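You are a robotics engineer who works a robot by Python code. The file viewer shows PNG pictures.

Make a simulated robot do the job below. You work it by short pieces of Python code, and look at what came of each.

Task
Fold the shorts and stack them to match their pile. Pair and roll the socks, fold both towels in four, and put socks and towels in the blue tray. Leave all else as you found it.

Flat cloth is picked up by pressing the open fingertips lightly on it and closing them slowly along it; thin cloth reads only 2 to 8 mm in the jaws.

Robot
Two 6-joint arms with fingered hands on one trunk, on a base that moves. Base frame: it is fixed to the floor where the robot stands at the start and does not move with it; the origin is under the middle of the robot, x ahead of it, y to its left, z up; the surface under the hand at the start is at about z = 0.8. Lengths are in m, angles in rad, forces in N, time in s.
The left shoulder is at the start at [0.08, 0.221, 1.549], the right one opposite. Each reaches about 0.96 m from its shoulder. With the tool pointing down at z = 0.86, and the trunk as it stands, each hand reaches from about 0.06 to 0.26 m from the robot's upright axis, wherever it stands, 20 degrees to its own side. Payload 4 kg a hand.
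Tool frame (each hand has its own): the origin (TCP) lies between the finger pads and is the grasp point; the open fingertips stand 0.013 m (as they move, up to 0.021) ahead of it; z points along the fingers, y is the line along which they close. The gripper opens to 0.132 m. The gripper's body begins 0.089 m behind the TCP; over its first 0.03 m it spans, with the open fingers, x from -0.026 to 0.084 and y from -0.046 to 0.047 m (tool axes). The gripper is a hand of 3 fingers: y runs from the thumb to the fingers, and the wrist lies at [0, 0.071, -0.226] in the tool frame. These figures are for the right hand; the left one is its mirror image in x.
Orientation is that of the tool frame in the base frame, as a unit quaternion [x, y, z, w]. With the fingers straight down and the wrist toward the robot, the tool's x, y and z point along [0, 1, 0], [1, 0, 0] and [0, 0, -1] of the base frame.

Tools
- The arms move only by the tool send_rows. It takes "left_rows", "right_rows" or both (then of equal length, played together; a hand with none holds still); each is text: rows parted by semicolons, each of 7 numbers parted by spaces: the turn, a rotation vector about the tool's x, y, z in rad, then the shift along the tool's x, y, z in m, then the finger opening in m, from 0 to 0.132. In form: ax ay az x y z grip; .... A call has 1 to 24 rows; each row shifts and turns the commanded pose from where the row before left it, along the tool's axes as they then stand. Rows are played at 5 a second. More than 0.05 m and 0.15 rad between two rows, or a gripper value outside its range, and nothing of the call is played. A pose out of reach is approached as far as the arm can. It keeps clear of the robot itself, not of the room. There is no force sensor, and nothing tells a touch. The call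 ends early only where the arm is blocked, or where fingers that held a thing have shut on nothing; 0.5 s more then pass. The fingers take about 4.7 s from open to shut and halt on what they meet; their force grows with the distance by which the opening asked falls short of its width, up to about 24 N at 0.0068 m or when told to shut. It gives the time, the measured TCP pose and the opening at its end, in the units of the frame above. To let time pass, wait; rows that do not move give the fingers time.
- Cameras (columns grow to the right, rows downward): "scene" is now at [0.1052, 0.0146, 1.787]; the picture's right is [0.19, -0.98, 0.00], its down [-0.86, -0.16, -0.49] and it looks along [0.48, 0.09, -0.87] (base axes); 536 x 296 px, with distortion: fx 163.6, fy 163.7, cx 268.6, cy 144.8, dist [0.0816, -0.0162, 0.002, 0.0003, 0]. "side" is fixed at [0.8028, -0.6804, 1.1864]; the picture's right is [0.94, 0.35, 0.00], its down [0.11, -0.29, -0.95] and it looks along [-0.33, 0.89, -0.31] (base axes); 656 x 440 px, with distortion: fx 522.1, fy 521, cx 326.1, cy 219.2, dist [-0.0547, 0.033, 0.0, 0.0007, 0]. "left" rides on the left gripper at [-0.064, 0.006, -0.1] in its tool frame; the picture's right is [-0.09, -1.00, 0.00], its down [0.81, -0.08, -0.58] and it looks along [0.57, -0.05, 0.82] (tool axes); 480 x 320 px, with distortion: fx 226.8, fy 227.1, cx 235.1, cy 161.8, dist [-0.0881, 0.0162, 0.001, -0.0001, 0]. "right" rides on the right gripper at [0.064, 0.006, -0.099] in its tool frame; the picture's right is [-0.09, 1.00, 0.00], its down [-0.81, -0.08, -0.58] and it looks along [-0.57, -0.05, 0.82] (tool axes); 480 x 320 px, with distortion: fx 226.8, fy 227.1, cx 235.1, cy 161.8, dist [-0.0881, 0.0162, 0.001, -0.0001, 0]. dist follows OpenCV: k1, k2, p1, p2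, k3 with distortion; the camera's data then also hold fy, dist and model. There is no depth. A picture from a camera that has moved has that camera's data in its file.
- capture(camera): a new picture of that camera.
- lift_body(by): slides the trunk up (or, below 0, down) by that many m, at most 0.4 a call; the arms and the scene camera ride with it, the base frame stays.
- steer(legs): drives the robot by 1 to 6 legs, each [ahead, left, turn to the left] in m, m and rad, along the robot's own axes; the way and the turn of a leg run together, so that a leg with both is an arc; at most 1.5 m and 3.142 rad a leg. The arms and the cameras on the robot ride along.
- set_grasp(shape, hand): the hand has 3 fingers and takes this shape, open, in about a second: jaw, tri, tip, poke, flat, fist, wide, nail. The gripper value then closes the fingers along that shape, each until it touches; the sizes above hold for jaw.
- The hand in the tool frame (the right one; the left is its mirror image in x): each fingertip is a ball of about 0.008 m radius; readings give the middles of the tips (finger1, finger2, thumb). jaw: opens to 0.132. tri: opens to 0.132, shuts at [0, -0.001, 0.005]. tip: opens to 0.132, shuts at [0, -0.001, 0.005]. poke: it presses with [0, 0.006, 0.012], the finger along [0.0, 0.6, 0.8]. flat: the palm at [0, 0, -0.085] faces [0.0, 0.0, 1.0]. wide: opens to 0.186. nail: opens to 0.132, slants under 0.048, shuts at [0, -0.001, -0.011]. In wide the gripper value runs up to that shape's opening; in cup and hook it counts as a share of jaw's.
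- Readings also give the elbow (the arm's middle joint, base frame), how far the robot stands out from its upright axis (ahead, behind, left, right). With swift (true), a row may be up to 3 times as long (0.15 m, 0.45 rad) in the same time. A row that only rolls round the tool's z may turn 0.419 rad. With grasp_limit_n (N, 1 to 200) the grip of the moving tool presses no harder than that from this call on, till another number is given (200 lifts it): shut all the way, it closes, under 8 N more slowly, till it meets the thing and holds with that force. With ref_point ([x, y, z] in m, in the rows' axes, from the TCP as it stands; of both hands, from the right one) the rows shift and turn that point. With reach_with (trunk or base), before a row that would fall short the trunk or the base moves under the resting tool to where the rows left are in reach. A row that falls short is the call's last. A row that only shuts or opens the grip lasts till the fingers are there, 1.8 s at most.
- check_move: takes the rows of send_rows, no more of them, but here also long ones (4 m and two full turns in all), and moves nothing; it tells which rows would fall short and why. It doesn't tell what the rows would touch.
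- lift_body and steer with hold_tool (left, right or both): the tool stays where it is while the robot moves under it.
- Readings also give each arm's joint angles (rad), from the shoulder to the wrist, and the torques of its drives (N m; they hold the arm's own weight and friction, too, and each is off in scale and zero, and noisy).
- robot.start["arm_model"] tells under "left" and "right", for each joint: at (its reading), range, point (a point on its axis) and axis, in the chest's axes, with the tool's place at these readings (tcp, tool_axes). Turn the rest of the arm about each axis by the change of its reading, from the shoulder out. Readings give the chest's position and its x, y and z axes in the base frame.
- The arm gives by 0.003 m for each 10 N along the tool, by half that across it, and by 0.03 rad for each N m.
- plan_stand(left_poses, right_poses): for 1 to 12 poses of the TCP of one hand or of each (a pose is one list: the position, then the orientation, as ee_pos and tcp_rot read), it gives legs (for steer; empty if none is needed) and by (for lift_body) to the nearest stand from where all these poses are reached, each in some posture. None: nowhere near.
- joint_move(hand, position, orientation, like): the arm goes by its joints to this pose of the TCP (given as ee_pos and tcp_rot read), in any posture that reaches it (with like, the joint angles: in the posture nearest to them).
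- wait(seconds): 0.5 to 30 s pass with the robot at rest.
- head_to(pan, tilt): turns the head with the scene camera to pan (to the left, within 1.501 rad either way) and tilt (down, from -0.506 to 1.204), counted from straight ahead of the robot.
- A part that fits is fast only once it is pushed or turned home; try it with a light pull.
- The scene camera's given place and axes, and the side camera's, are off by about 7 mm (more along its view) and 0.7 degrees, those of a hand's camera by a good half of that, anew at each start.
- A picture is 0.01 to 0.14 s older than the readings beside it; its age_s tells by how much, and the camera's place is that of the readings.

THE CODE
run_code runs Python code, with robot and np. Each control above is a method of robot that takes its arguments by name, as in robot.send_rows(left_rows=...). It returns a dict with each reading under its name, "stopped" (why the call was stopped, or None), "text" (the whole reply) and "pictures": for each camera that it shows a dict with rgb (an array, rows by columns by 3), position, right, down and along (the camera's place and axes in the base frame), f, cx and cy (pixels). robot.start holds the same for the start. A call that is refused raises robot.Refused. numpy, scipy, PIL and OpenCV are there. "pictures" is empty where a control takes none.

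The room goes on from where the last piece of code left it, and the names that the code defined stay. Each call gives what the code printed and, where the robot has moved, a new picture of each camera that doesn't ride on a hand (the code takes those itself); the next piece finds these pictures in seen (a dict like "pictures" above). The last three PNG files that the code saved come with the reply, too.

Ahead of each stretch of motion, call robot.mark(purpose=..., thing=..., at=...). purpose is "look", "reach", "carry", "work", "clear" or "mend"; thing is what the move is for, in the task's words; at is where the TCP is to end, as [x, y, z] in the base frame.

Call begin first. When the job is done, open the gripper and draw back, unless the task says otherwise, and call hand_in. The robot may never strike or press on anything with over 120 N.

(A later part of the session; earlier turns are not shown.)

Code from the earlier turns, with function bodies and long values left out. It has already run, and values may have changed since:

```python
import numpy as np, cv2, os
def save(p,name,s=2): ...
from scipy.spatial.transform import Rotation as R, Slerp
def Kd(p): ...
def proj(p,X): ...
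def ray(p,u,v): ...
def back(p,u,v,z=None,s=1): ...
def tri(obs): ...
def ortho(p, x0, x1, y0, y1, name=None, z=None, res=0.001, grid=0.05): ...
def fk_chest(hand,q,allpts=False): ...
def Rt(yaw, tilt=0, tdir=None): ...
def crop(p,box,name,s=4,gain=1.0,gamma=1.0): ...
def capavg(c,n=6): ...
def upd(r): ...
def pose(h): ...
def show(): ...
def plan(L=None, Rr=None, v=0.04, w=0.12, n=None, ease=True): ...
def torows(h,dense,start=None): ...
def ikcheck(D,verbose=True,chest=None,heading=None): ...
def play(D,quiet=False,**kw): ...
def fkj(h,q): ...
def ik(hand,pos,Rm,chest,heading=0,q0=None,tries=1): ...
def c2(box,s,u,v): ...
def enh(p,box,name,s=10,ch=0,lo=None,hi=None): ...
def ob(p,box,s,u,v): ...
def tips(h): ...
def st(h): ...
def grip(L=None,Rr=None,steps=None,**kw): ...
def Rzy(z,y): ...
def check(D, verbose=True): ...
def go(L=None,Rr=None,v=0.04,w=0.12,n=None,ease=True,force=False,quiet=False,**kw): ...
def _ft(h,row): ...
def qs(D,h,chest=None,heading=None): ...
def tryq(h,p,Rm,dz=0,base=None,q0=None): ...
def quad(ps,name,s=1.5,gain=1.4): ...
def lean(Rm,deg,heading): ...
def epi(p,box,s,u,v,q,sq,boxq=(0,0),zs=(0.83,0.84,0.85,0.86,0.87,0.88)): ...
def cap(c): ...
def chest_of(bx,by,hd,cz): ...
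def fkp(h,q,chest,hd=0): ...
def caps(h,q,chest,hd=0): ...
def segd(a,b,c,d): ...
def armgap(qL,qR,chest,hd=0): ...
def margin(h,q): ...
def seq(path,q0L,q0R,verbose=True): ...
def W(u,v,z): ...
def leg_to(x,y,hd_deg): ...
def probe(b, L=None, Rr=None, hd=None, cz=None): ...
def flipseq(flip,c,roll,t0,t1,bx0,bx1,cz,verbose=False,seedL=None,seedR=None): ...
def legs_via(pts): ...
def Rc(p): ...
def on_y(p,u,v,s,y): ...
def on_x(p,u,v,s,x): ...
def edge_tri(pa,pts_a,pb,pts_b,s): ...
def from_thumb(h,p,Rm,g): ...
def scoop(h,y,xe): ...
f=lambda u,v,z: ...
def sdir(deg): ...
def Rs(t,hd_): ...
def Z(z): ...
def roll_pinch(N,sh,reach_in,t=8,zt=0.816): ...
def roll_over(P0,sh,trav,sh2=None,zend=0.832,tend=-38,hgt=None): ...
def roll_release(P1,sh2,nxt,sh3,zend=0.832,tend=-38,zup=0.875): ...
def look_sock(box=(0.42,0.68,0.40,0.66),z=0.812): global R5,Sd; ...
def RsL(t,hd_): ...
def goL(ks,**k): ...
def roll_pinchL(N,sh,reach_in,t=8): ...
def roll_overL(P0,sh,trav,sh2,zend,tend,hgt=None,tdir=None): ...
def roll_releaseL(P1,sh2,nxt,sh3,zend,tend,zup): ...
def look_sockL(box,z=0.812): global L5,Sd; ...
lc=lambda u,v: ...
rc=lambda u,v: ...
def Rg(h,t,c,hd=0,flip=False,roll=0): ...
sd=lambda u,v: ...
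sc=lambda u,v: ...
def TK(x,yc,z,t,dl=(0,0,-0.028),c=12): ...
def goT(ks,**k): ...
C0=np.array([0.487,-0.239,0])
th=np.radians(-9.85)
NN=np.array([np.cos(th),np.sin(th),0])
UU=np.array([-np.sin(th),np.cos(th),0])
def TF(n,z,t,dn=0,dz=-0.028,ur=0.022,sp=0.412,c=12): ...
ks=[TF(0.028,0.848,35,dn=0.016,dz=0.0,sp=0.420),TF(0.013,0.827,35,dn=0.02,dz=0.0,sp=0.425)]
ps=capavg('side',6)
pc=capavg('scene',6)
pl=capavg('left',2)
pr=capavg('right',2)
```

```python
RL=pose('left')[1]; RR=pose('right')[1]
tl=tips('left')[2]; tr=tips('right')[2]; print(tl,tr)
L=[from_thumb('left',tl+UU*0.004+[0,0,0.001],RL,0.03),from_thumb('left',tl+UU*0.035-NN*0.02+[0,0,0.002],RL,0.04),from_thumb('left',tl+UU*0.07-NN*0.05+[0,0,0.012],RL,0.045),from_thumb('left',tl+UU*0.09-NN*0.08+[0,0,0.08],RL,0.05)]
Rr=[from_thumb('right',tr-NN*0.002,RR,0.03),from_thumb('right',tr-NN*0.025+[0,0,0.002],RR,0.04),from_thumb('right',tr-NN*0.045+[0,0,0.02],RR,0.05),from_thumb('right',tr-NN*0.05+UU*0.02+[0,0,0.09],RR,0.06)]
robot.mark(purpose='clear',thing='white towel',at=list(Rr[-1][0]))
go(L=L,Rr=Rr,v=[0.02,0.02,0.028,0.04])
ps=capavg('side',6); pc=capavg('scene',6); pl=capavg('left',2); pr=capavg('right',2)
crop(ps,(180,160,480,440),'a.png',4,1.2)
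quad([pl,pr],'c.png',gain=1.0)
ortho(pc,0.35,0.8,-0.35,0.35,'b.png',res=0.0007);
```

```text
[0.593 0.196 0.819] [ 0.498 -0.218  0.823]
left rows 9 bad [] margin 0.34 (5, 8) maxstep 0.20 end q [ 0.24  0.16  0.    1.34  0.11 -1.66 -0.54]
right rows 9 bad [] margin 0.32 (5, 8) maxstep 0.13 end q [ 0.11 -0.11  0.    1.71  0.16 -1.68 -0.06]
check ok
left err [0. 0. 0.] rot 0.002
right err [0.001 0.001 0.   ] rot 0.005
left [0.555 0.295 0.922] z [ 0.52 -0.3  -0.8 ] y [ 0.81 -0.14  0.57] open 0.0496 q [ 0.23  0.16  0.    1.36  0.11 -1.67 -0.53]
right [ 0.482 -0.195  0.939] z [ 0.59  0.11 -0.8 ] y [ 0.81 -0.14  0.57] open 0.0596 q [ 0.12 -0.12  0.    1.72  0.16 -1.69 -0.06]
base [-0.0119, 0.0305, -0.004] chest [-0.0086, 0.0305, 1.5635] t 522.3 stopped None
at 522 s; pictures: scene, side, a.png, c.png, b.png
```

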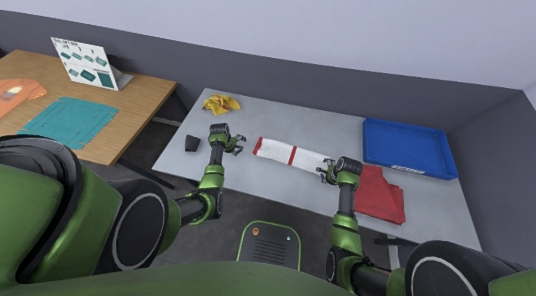

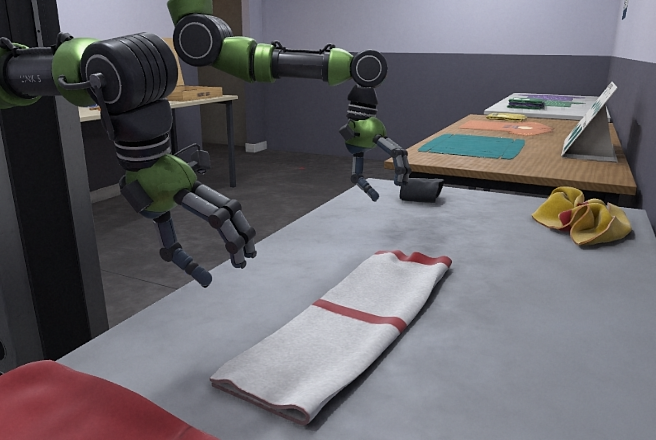

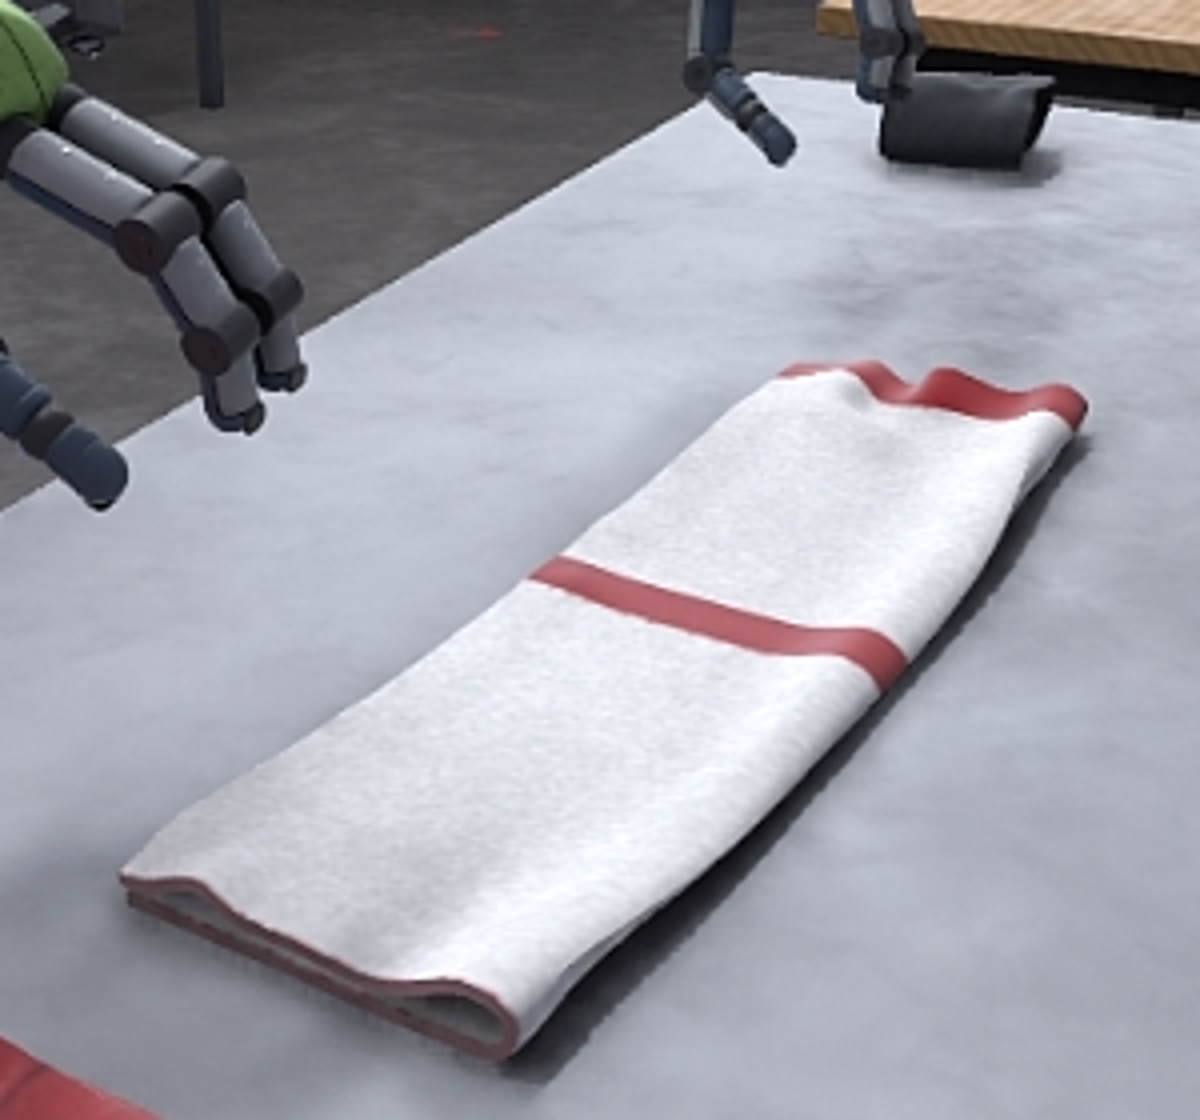

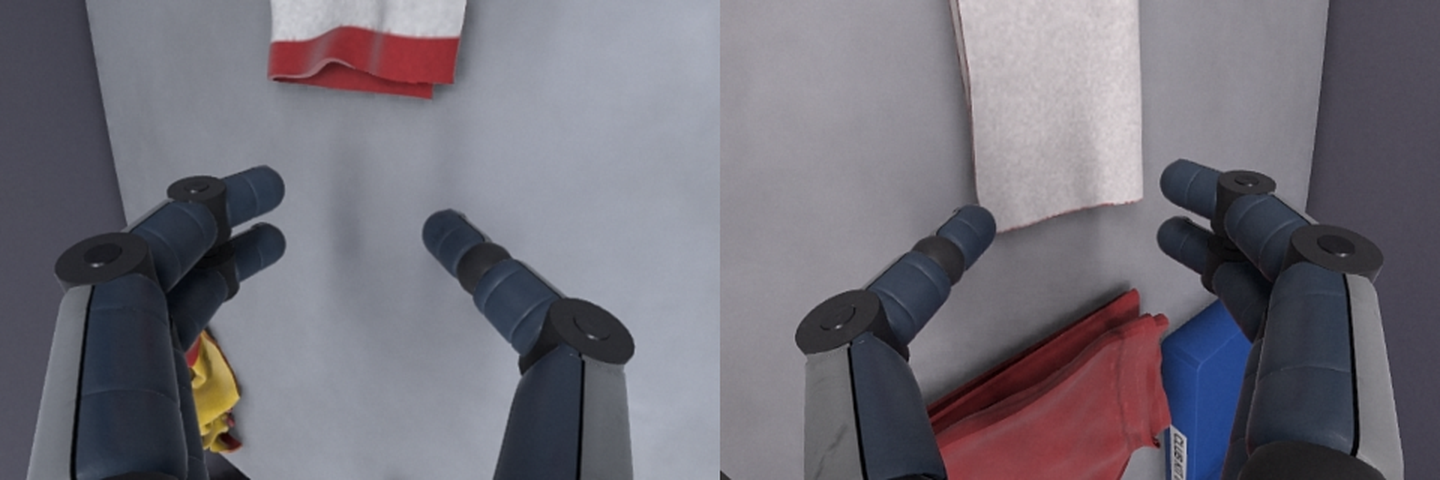

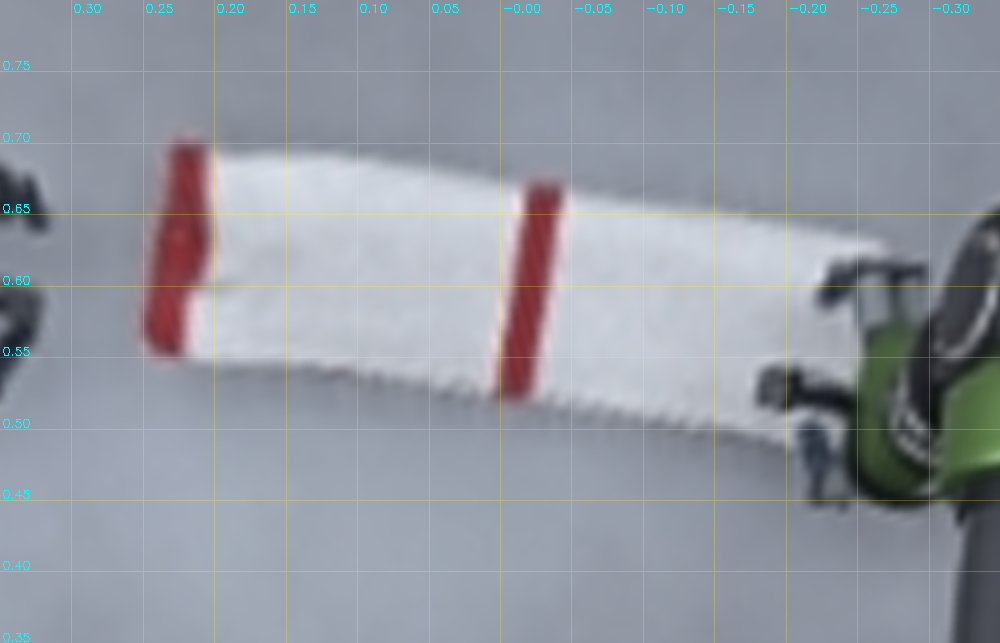

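```python
def nu(P): return np.round([(P-C0)@NN,(P-C0)@UU],3)
for nm,(u,v,z) in dict(lowcorner=(433,99,0.803),topcorner=(454,84,0.809),lowmid=(340,88,0.803),fold=(268,77,0.812),topwave=(333,61,0.825)).items():
    P=back(pl,u/1.5,v/1.5,z); print(nm,P,nu(P))
for nm,(u,v,z) in dict(foldR=(1143-720,198,0.812),endmid=(1060-720,215,0.808),end=(1000-720,233,0.808),near=(975-720,190,0.808)).items():
    P=back(pr,u/1.5,v/1.5,z); print(nm,P,nu(P))
def W(n,u,z): return C0+NN*n+UU*u+[0,0,z]
hd2=90+np.degrees(th)
for tl_ in (0,10,20):
  for t in (0,10):
    R1=lean(Rs(t,hd2),tl_,np.degrees(th)); R2=lean(Rs(35,hd2),tl_,np.degrees(th))
    D=plan(Rr=[(W(0.065,0.40,0.89),R1,0.07),(W(0.065,0.47,0.815),R1,0.07),(W(0.065,0.33,0.99),R1,0),(W(0.065,0.055,0.83),R2,0)])
    print(tl_,t); ikcheck(D); check(D)
```

```text
lowcorner [0.572 0.244 0.803] [0.001 0.49 ]
topcorner [0.556 0.237 0.809] [-0.013  0.481]
lowmid [0.641 0.23  0.803] [0.072 0.488]
fold [0.704 0.214 0.812] [0.137 0.484]
topwave [0.63  0.216 0.825] [0.063 0.473]
foldR [ 0.628 -0.269  0.812] [ 0.144 -0.006]
endmid [ 0.542 -0.249  0.808] [ 0.056 -0.   ]
end [ 0.491 -0.24   0.808] [ 0.004 -0.   ]
near [ 0.486 -0.204  0.808] [-0.007  0.034]
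0 0
right rows 37 bad [(15, 0.011), (16, 0.027), (17, 0.047), (18, 0.084), (19, 0.114), (20, 0.114), (21, 0.093), (22, 0.062)] margin 0.29 (3, 15) maxstep 0.35 end q [ 0.37  0.45  0.    0.52  1.21 -1.52  0.93]
right hand would fall short: row 11, 12, 13, 14, 15, 16, 24 (row 11: the arm is stretched; short by 0.033 m and 0.14 rad; the last pose is in reach with the trunk moved by -0.15 m; with reach_with the robot looks for a place from which the rows are in reach)
0 10
right rows 37 bad [(16, 0.02), (17, 0.035), (18, 0.066), (19, 0.096), (20, 0.1), (21, 0.084), (22, 0.056), (23, 0.026)] margin 0.00 (6, 24) maxstep 4.42 end q [ 0.45  0.78  0.    0.08  1.5  -1.3  -3.  ]
right hand would fall short: row 11, 12, 13, 14, 15, 16, 24 (row 11: the arm is stretched; short by 0.02 m and 0.087 rad; the last pose is in reach with the trunk moved by -0.15 m; with reach_with the robot looks for a place from which the rows are in reach)
10 0
right rows 36 bad [(16, 0.022), (17, 0.062), (18, 0.1), (19, 0.106), (20, 0.086), (21, 0.052), (22, 0.01), (34, 0.014)] margin 0.00 (3, 34) maxstep 0.72 end q [ 0.39  0.66  0.    0.03  1.26 -1.44  0.5 ]
right hand would fall short: row 12, 13, 14, 15, 16, 24 (row 12: the arm is stretched; short by 0.062 m and 0.052 rad; the last pose is in reach with the trunk moved by -0.15 m; with reach_with the robot looks for a place from which the rows are in reach)
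10 10
right rows 37 bad [(17, 0.026), (18, 0.067), (19, 0.093), (20, 0.089), (21, 0.064), (22, 0.029), (35, 0.017), (36, 0.035)] margin 0.00 (3, 35) maxstep 0.66 end q [ 0.39  0.66  0.    0.03  1.26 -1.44  0.5 ]
right hand would fall short: row 12, 13, 14, 15, 24 (row 12: the arm is stretched; short by 0.025 m and 0.017 rad; the last pose is in reach with the trunk moved by -0.15 m; with reach_with the robot looks for a place from which the rows are in reach)
20 0
right rows 36 bad [(16, 0.009), (17, 0.061), (18, 0.094), (19, 0.093), (20, 0.07), (21, 0.033), (22, 0.614), (23, 0.239)] margin 0.00 (5, 22) maxstep 4.41 end q [ 0.46  0.88  0.    0.03  1.53 -1.49 -3.  ]
right hand would fall short: row 12, 13, 14, 15, 24 (row 12: the arm is stretched; short by 0.052 m and 0.017 rad; the last pose is in reach with the trunk moved by -0.1 m; with reach_with the robot looks for a place from which the rows are in reach)
20 10
right rows 36 bad [(17, 0.052), (18, 0.072), (19, 0.072), (20, 0.055), (21, 0.022), (34, 0.004), (35, 0.026)] margin 0.00 (3, 17) maxstep 0.75 end q [ 0.4   0.44  0.    0.43  1.28 -1.49  0.5 ]
right hand would fall short: row 12, 13, 14, 15, 24 (row 12: the arm is stretched; short by 0.043 m and 0.017 rad; the last pose is in reach with the trunk moved by -0.1 m; with reach_with the robot looks for a place from which the rows are in reach)
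at 522 s; pictures: scene, side
```

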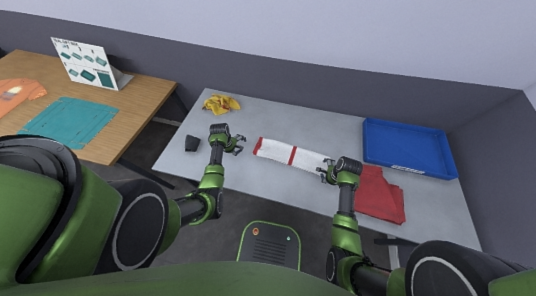

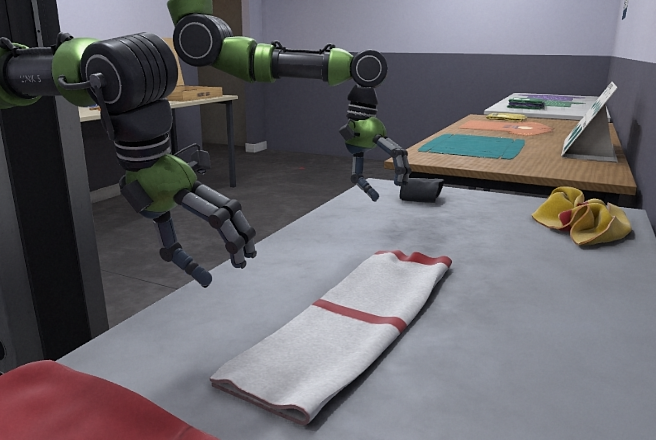

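```python
def simtest(b,cz,L=None,Rr=None,hd=0,q0=None,verbose=True):
    # IK along keyframes for another stand
    out={}
    for h,ks in (('left',L),('right',Rr)):
        if not ks: continue
        dense=[]
        for (p0,m0,g0),(p1,m1,g1) in zip(ks[:-1],ks[1:]):
            sl=Slerp([0,1],R.from_matrix([m0,m1]))
            for s in np.linspace(0,1,6)[:-1]: dense.append((np.array(p0)*(1-s)+np.array(p1)*s,sl(s).as_matrix(),g0))
        dense.append(ks[-1]); out[h]=dense
    return ikcheck(out,chest=[b[0]+0.004,b[1],cz],heading=np.radians(hd),verbose=verbose)
for b,cz in (((0.15,0.15),1.5635),((0.15,0.15),1.52),((0.18,0.2),1.53),((0.12,0.2),1.5)):
  for nm,F in (('Rs',Rs),('RsL',RsL)):
    R1=lean(F(0,hd2),5,np.degrees(th)); R2=lean(F(30,hd2),5,np.degrees(th));R3=lean(F(0,hd2),20,np.degrees(th))
    print(b,cz,nm,end=' '); simtest(b,cz,Rr=[(*pose('right'),0),(W(0.065,0.40,0.89),R1,0.07),(W(0.065,0.47,0.815),R1,0.07),(W(0.065,0.30,1.0),R3,0),(W(0.065,0.055,0.83),R2,0)])
```

```text
(0.15, 0.15) 1.5635 Rs right rows 21 bad [] margin 0.21 (5, 20) maxstep 0.66 end q [ 0.8   0.33  0.    0.62  0.93 -1.8   0.67]
(0.15, 0.15) 1.5635 RsL right rows 21 bad [(9, 0.007), (10, 0.028), (11, 1.078), (12, 1.006), (13, 0.962), (14, 0.955), (15, 0.988), (16, 1.059)] margin 0.00 (1, 11) maxstep 3.42 end q [ 0.11  2.16  0.    0.03 -1.39 -1.46  3.  ]
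(0.15, 0.15) 1.52 Rs right rows 21 bad [] margin 0.08 (5, 20) maxstep 0.68 end q [ 0.8   0.2   0.    0.96  0.98 -1.92  0.85]
(0.15, 0.15) 1.52 RsL right rows 21 bad [(4, 0.002), (14, 0.005), (15, 0.009)] margin 0.00 (5, 4) maxstep 0.61 end q [ 0.52 -0.06  0.    1.5  -0.14 -1.3  -1.88]
(0.18, 0.2) 1.53 Rs right rows 21 bad [] margin 0.03 (5, 20) maxstep 0.85 end q [ 0.93  0.29  0.    0.8   0.87 -1.97  0.71]
(0.18, 0.2) 1.53 RsL right rows 21 bad [] margin 0.04 (5, 14) maxstep 0.85 end q [ 0.68 -0.05  0.    1.45 -0.12 -1.25 -2.05]
(0.12, 0.2) 1.5 Rs right rows 21 bad [] margin 0.03 (5, 1) maxstep 0.67 end q [ 0.83  0.37  0.    0.77  0.96 -1.94  0.82]
(0.12, 0.2) 1.5 RsL right rows 21 bad [] margin 0.01 (5, 4) maxstep 0.67 end q [ 0.59  0.06  0.    1.41 -0.13 -1.33 -1.96]
at 522 s; pictures: none, as the robot has not moved
```

```python
robot.mark(purpose='reach',thing='white towel',at=list(W(0.07,0.465,0.87)))
upd(robot.steer(legs=legs_via([(0.15,0.15,0)]))); show()
R1=lean(Rs(-5,hd2),4,np.degrees(th))
pL,mL=pose('left')
go(Rr=[(W(0.07,0.32,0.925),lean(Rs(-2,hd2+35),18,np.degrees(th)),0.06),(W(0.07,0.462,0.87),R1,0.06)],
   L=[((0.73,0.48,0.96),Rg('left',38,8,hd=0),0.05),((0.745,0.55,0.99),Rg('left',38,0,hd=10),0.06)],v=0.045,w=0.14)
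ps=capavg('side',4); pc=capavg('scene',4); pl=capavg('left',2); pr=capavg('right',3)
quad([pl,pr],'c.png',gain=1.0); ortho(pr,0.5,0.78,0.1,0.35,'b.png',z=0.803,res=0.0003);
```

```text
left [0.714 0.419 0.923] z [ 0.52 -0.3  -0.8 ] y [ 0.81 -0.14  0.58] open 0.0496 q [ 0.24  0.16  0.    1.36  0.11 -1.67 -0.53]
right [ 0.643 -0.072  0.939] z [ 0.59  0.11 -0.8 ] y [ 0.81 -0.13  0.57] open 0.0596 q [ 0.12 -0.12  0.    1.72  0.16 -1.69 -0.06]
base [0.1489, 0.1522, 0.006] chest [0.1517, 0.1515, 1.5635] t 524.8 stopped None
left rows 14 bad [] margin 0.28 (5, 13) maxstep 0.05 end q [ 0.35  0.23  0.    1.46 -0.01 -1.73 -0.18]
right rows 14 bad [] margin 0.30 (5, 1) maxstep 0.17 end q [-0.53  0.21  0.    1.15  0.51 -0.96  2.05]
check ok
left err [ 0.001  0.001 -0.001] rot 0.004
right err [ 0.001  0.001 -0.001] rot 0.006
left [0.746 0.551 0.989] z [ 0.6   0.11 -0.79] y [0.78 0.14 0.61] open 0.0596 q [ 0.35  0.22  0.    1.48 -0.01 -1.74 -0.18]
right [0.636 0.205 0.869] z [ 0.06 -0.1  -0.99] y [-0.17 -0.98  0.09] open 0.0596 q [-0.54  0.2   0.    1.18  0.5  -0.97  2.06]
base [0.1489, 0.1522, 0.006] chest [0.1538, 0.1537, 1.5635] t 528.6 stopped None
at 529 s; pictures: scene, side, c.png, b.png
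```

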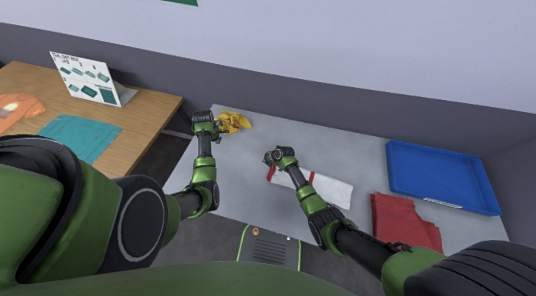

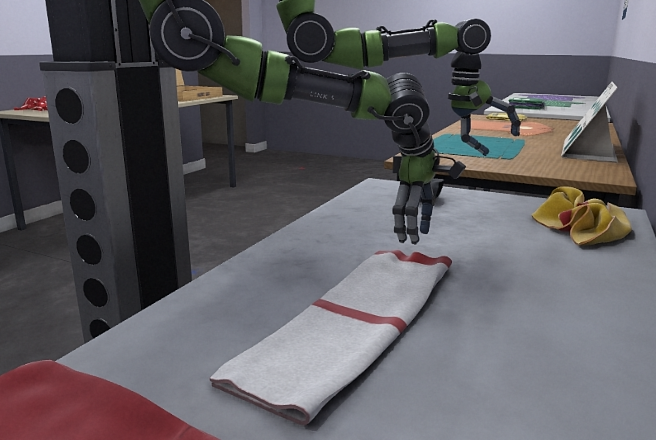

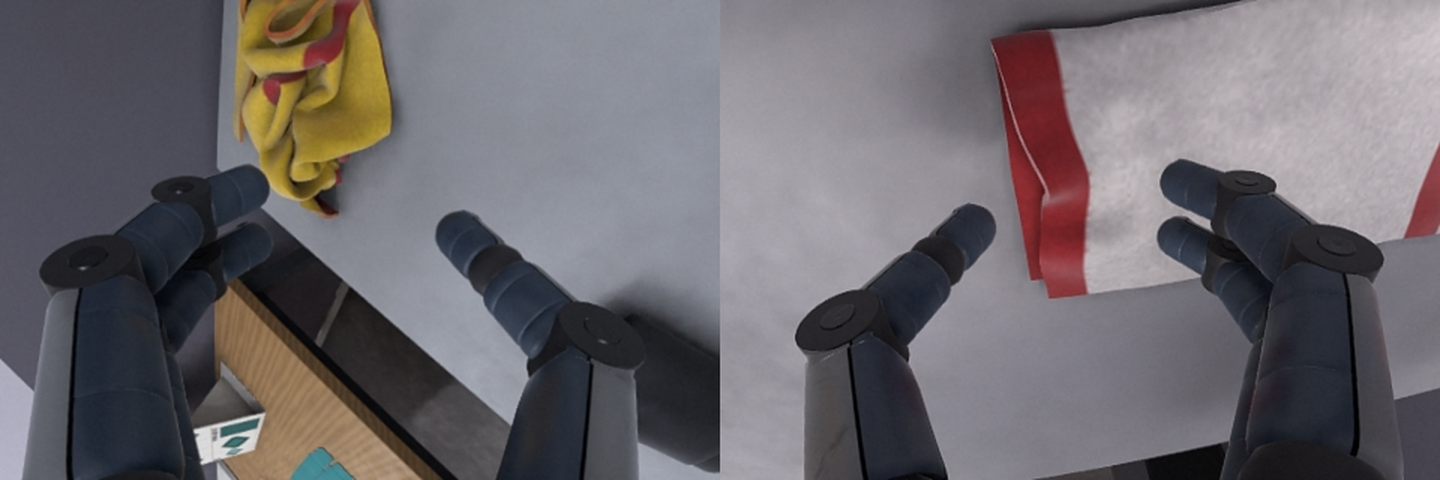

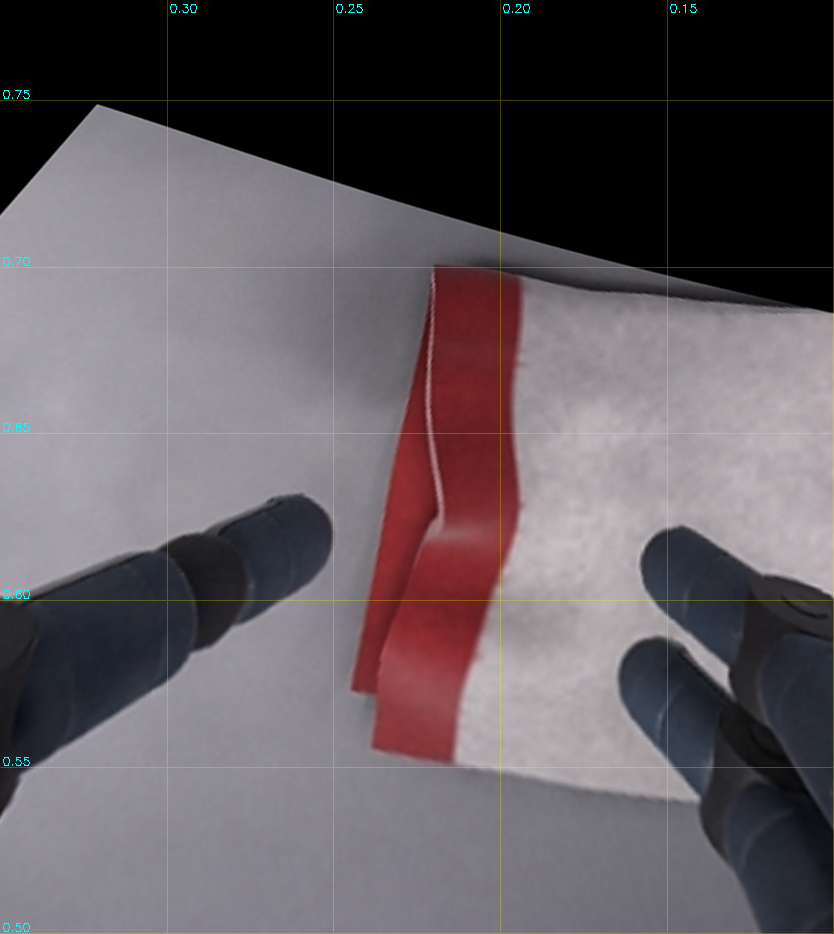

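```python
def pinch_keys(h,edge,d_in,Rm,g0=0.06,out=0.017,zt=0.8085,gs=(0.048,0.036,0.024,0.014),rise=0.003):
    # thumb outside the edge on the table, fingers stay where they pin
    ks=[]; t0=np.array(edge)-d_in*out; t0[2]=zt
    ks.append(from_thumb(h,t0,Rm,g0))
    for g in gs:
        t=t0+d_in*(g0-g); t[2]=zt+(rise if g<0.02 else 0); ks.append(from_thumb(h,t,Rm,g))
    return ks
ks=pinch_keys('right',W(0.066,0.49,0),-UU,R1)
robot.mark(purpose='reach',thing='white towel',at=list(ks[0][0]))
go(Rr=[(ks[0][0]+[0,0,0.015],R1,0.06),ks[0]],v=[0.03,0.012],quiet=True); print(tips('right'))
go(Rr=ks[1:],n=8,ease=False,quiet=True); grip(Rr=[0]); show(); print(tips('right'))
pr0=capavg('right',2)
robot.mark(purpose='work',thing='white towel',at=list(W(0.066,0.415,0.88)))
go(Rr=[(W(0.066,0.42,0.88),None,0)],v=0.022)
ps=capavg('side',4); pr=capavg('right',3)
quad([pr0,pr],'c.png',gain=1.0); crop(ps,(280,160,500,340),'a.png',5,1.2);
```

```text
check ok
[[0.637 0.172 0.817]
 [0.614 0.177 0.816]
 [0.639 0.248 0.81 ]]
check ok
left [0.746 0.55  0.989] z [ 0.6   0.11 -0.79] y [0.78 0.14 0.61] open 0.0596 q [ 0.35  0.22  0.    1.48 -0.01 -1.74 -0.18]
right [0.628 0.189 0.817] z [ 0.05 -0.1  -0.99] y [-0.17 -0.98  0.09] open 0.0136 q [-0.51  0.22  0.    0.98  0.59 -0.83  1.91]
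base [0.1489, 0.1521, 0.006] chest [0.1531, 0.1535, 1.5635] t 532.6 stopped None
[[0.638 0.176 0.815]
 [0.615 0.182 0.814]
 [0.63  0.198 0.815]]
right rows 5 bad [] margin 0.95 (5, 4) maxstep 0.10 end q [-0.46  0.11  0.    1.32  0.52 -1.05  2.01]
check ok
right err [-0.    -0.001 -0.002] rot 0.002
left [0.746 0.55  0.989] z [ 0.6   0.11 -0.79] y [0.78 0.14 0.61] open 0.0596 q [ 0.35  0.22  0.    1.48 -0.01 -1.74 -0.18]
right [0.624 0.162 0.878] z [ 0.05 -0.1  -0.99] y [-0.17 -0.98  0.09] open 0.0124 q [-0.46  0.1   0.    1.33  0.52 -1.05  2.  ]
base [0.1489, 0.1522, 0.006] chest [0.1535, 0.1533, 1.5635] t 534.1 stopped None
at 534 s; pictures: scene, side, c.png, a.png
```

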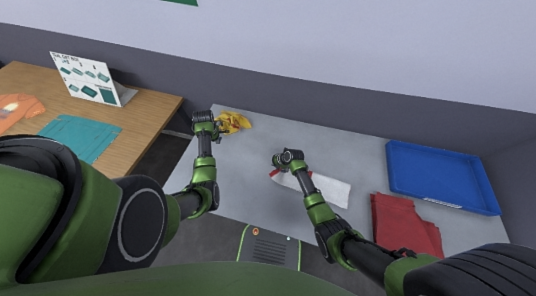

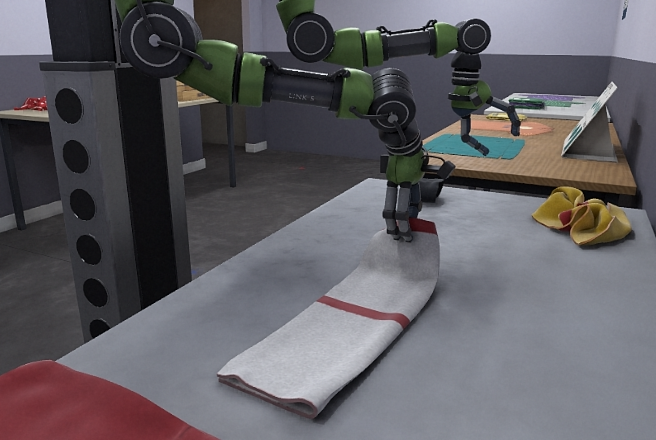

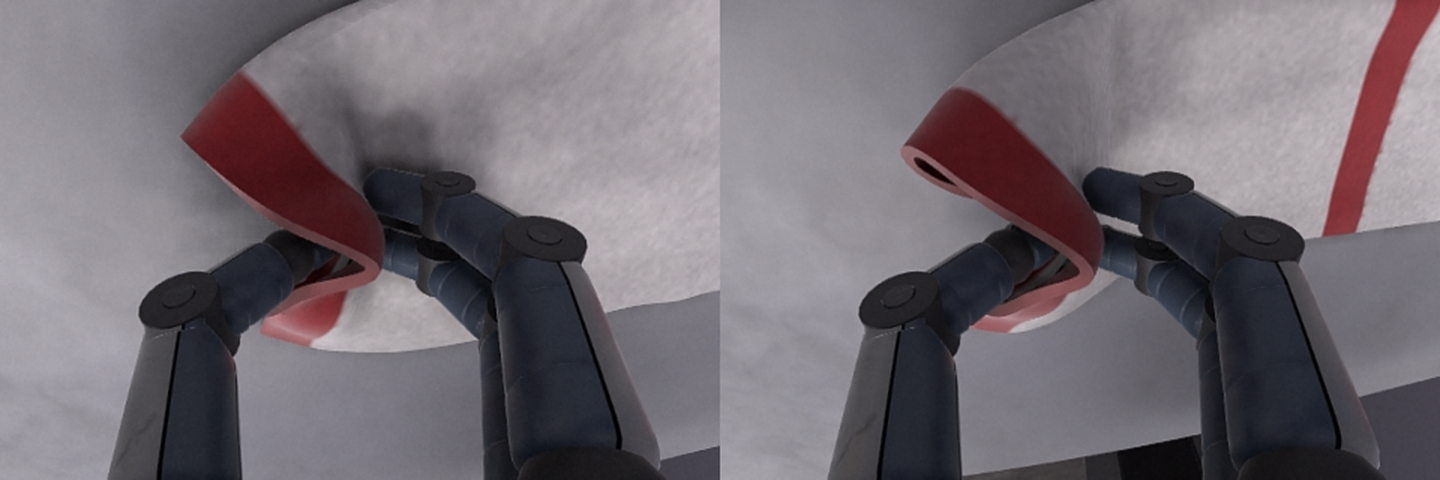

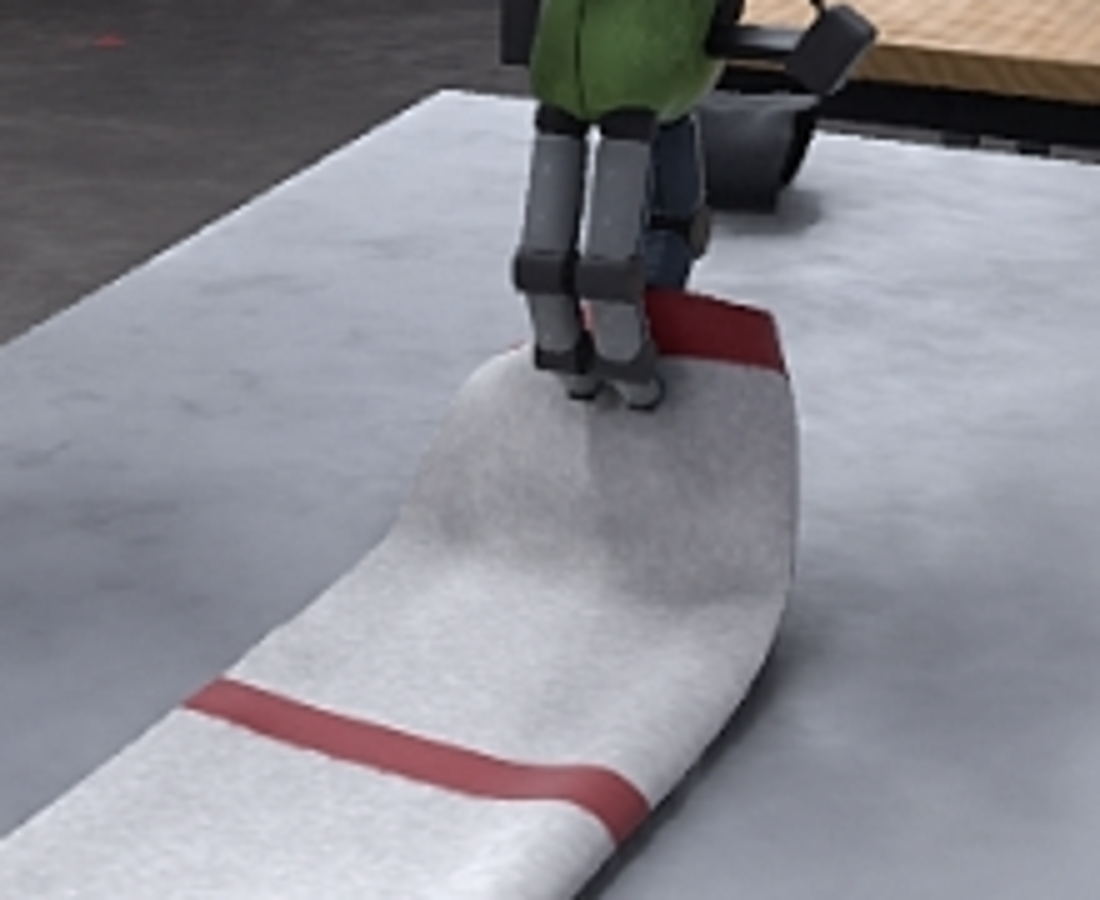

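```python
thd=np.degrees(th)
ks=[(W(0.067,0.36,0.94),lean(Rs(0,hd2),6,thd),0),(W(0.069,0.27,0.99),lean(Rs(10,hd2),10,thd),0),(W(0.071,0.19,0.965),lean(Rs(20,hd2),8,thd),0),(W(0.073,0.115,0.895),lean(Rs(28,hd2),4,thd),0)]
robot.mark(purpose='work',thing='white towel',at=list(ks[-1][0]))
go(Rr=ks,v=0.03)
ps=capavg('side',4); pr=capavg('right',3); pc=capavg('scene',4)
save(pr,'c.png',2); crop(ps,(180,180,480,440),'a.png',4,1.2); ortho(pc,0.35,0.8,-0.35,0.35,'b.png',res=0.0007);
```

```text
right rows 14 bad [] margin 0.15 (5, 13) maxstep 0.16 end q [ 0.66  0.08  0.    1.2   1.05 -1.86  1.05]
check ok
right err [ 0.    -0.001  0.   ] rot 0.004
left [0.746 0.55  0.99 ] z [ 0.6   0.11 -0.79] y [0.78 0.14 0.61] open 0.0596 q [ 0.35  0.22  0.    1.48 -0.01 -1.74 -0.18]
right [ 0.579 -0.139  0.895] z [ 0.14  0.45 -0.88] y [-0.12 -0.88 -0.47] open 0.0112 q [ 0.66  0.08  0.    1.21  1.05 -1.87  1.04]
base [0.1489, 0.1522, 0.006] chest [0.1531, 0.1524, 1.5635] t 537.6 stopped None
at 538 s; pictures: scene, side, c.png, a.png, b.png
```

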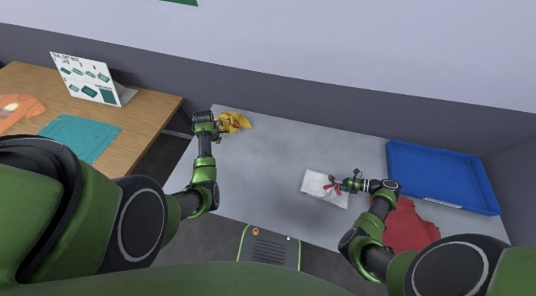

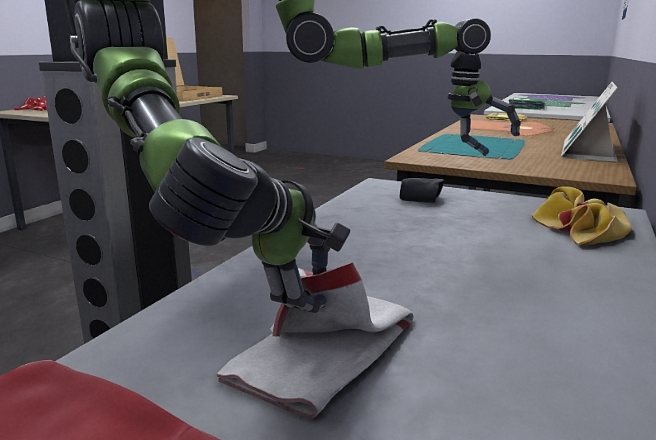

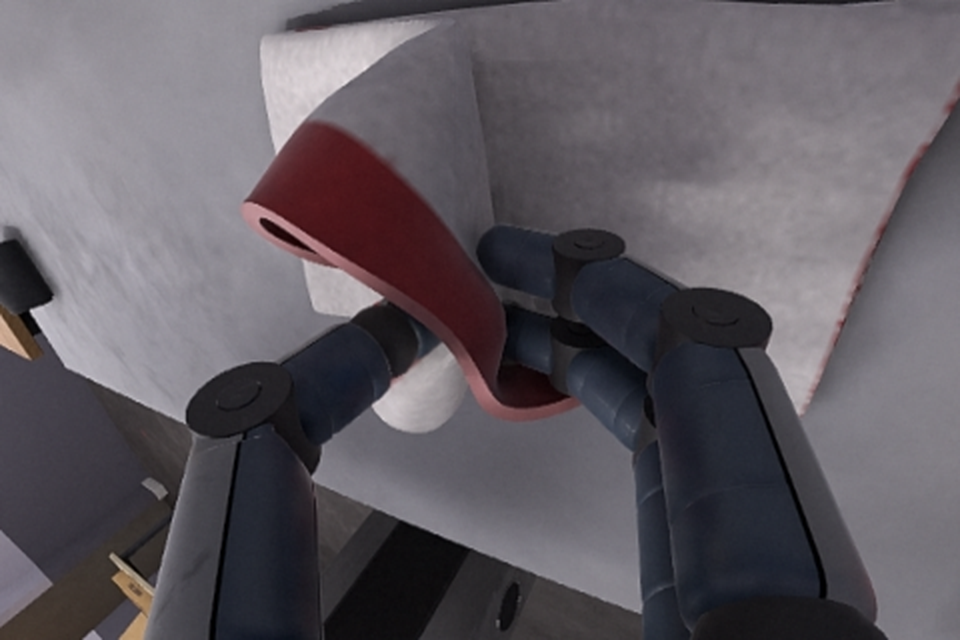

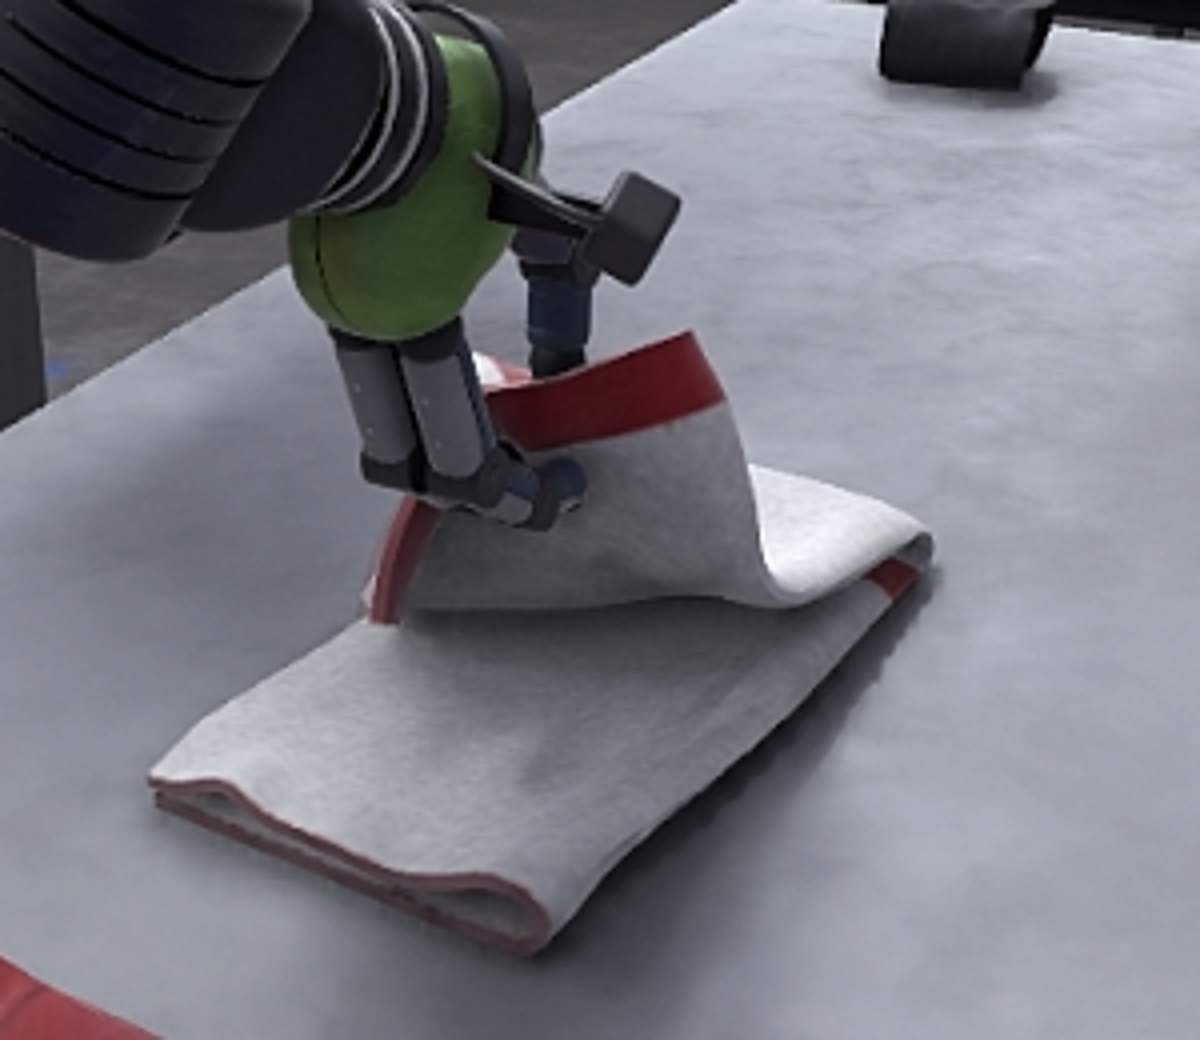

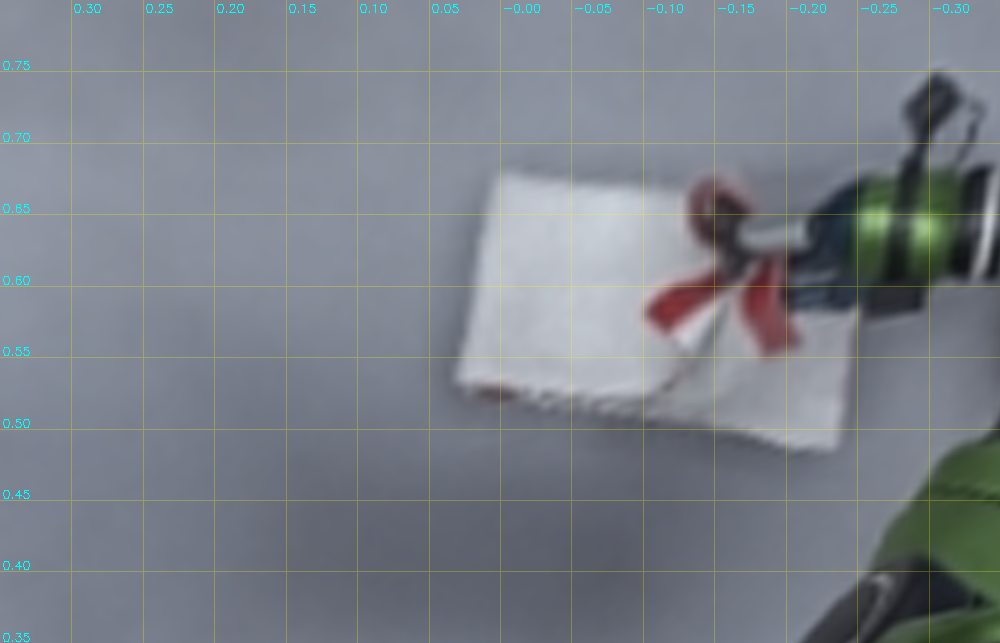

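```python
for nm,(u,v) in dict(near=(155/4+180,805/4+180),far=(535/4+180,955/4+180),fold=(935/4+180,560/4+180)).items(): print(nm,nu(back(ps,u,v,0.803)))
for nm,(u,v) in dict(near=(803,415),a=(915,165),b=(958,85)).items(): print(nm,nu(back(pr,u/2,v/2,0.81)))
P=tri([(pr,243/2,205/2,1),(ps,690/4+180,330/4+180,1)]); print(P, P[0]-pose('right')[0])
ks=[(W(0.072,0.085,0.897),lean(Rs(28,hd2),2,thd),0),(W(0.071,0.058,0.885),lean(Rs(30,hd2),0,thd),0)]
robot.mark(purpose='work',thing='white towel',at=list(ks[-1][0]))
go(Rr=ks,v=0.022)
ps=capavg('side',4); pr=capavg('right',3); pc=capavg('scene',4)
save(pr,'c.png',2); crop(ps,(180,230,440,440),'a.png',4.5,1.3); ortho(pc,0.4,0.75,-0.35,0.1,'b.png',res=0.0005);
```

```text
near [0.001 0.006]
far [0.135 0.008]
fold [0.147 0.262]
near [-0.001  0.012]
a [0.098 0.01 ]
b [0.12  0.007]
(array([ 0.617, -0.115,  0.93 ]), [0.0002, 0.0002]) [0.038 0.024 0.035]
right rows 4 bad [] margin 0.07 (5, 3) maxstep 0.11 end q [ 0.78  0.23  0.    0.95  0.98 -1.94  0.97]
check ok
right err [ 0.001 -0.    -0.   ] rot 0.002
left [0.746 0.549 0.99 ] z [ 0.6   0.11 -0.79] y [0.78 0.14 0.61] open 0.0596 q [ 0.35  0.22  0.    1.48 -0.01 -1.74 -0.18]
right [ 0.567 -0.194  0.885] z [ 0.09  0.49 -0.86] y [-0.15 -0.85 -0.5 ] open 0.0112 q [ 0.78  0.23  0.    0.97  0.99 -1.95  0.97]
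base [0.1489, 0.1522, 0.006] chest [0.1536, 0.1514, 1.5635] t 538.9 stopped None
at 539 s; pictures: scene, side, c.png, a.png, b.png
```

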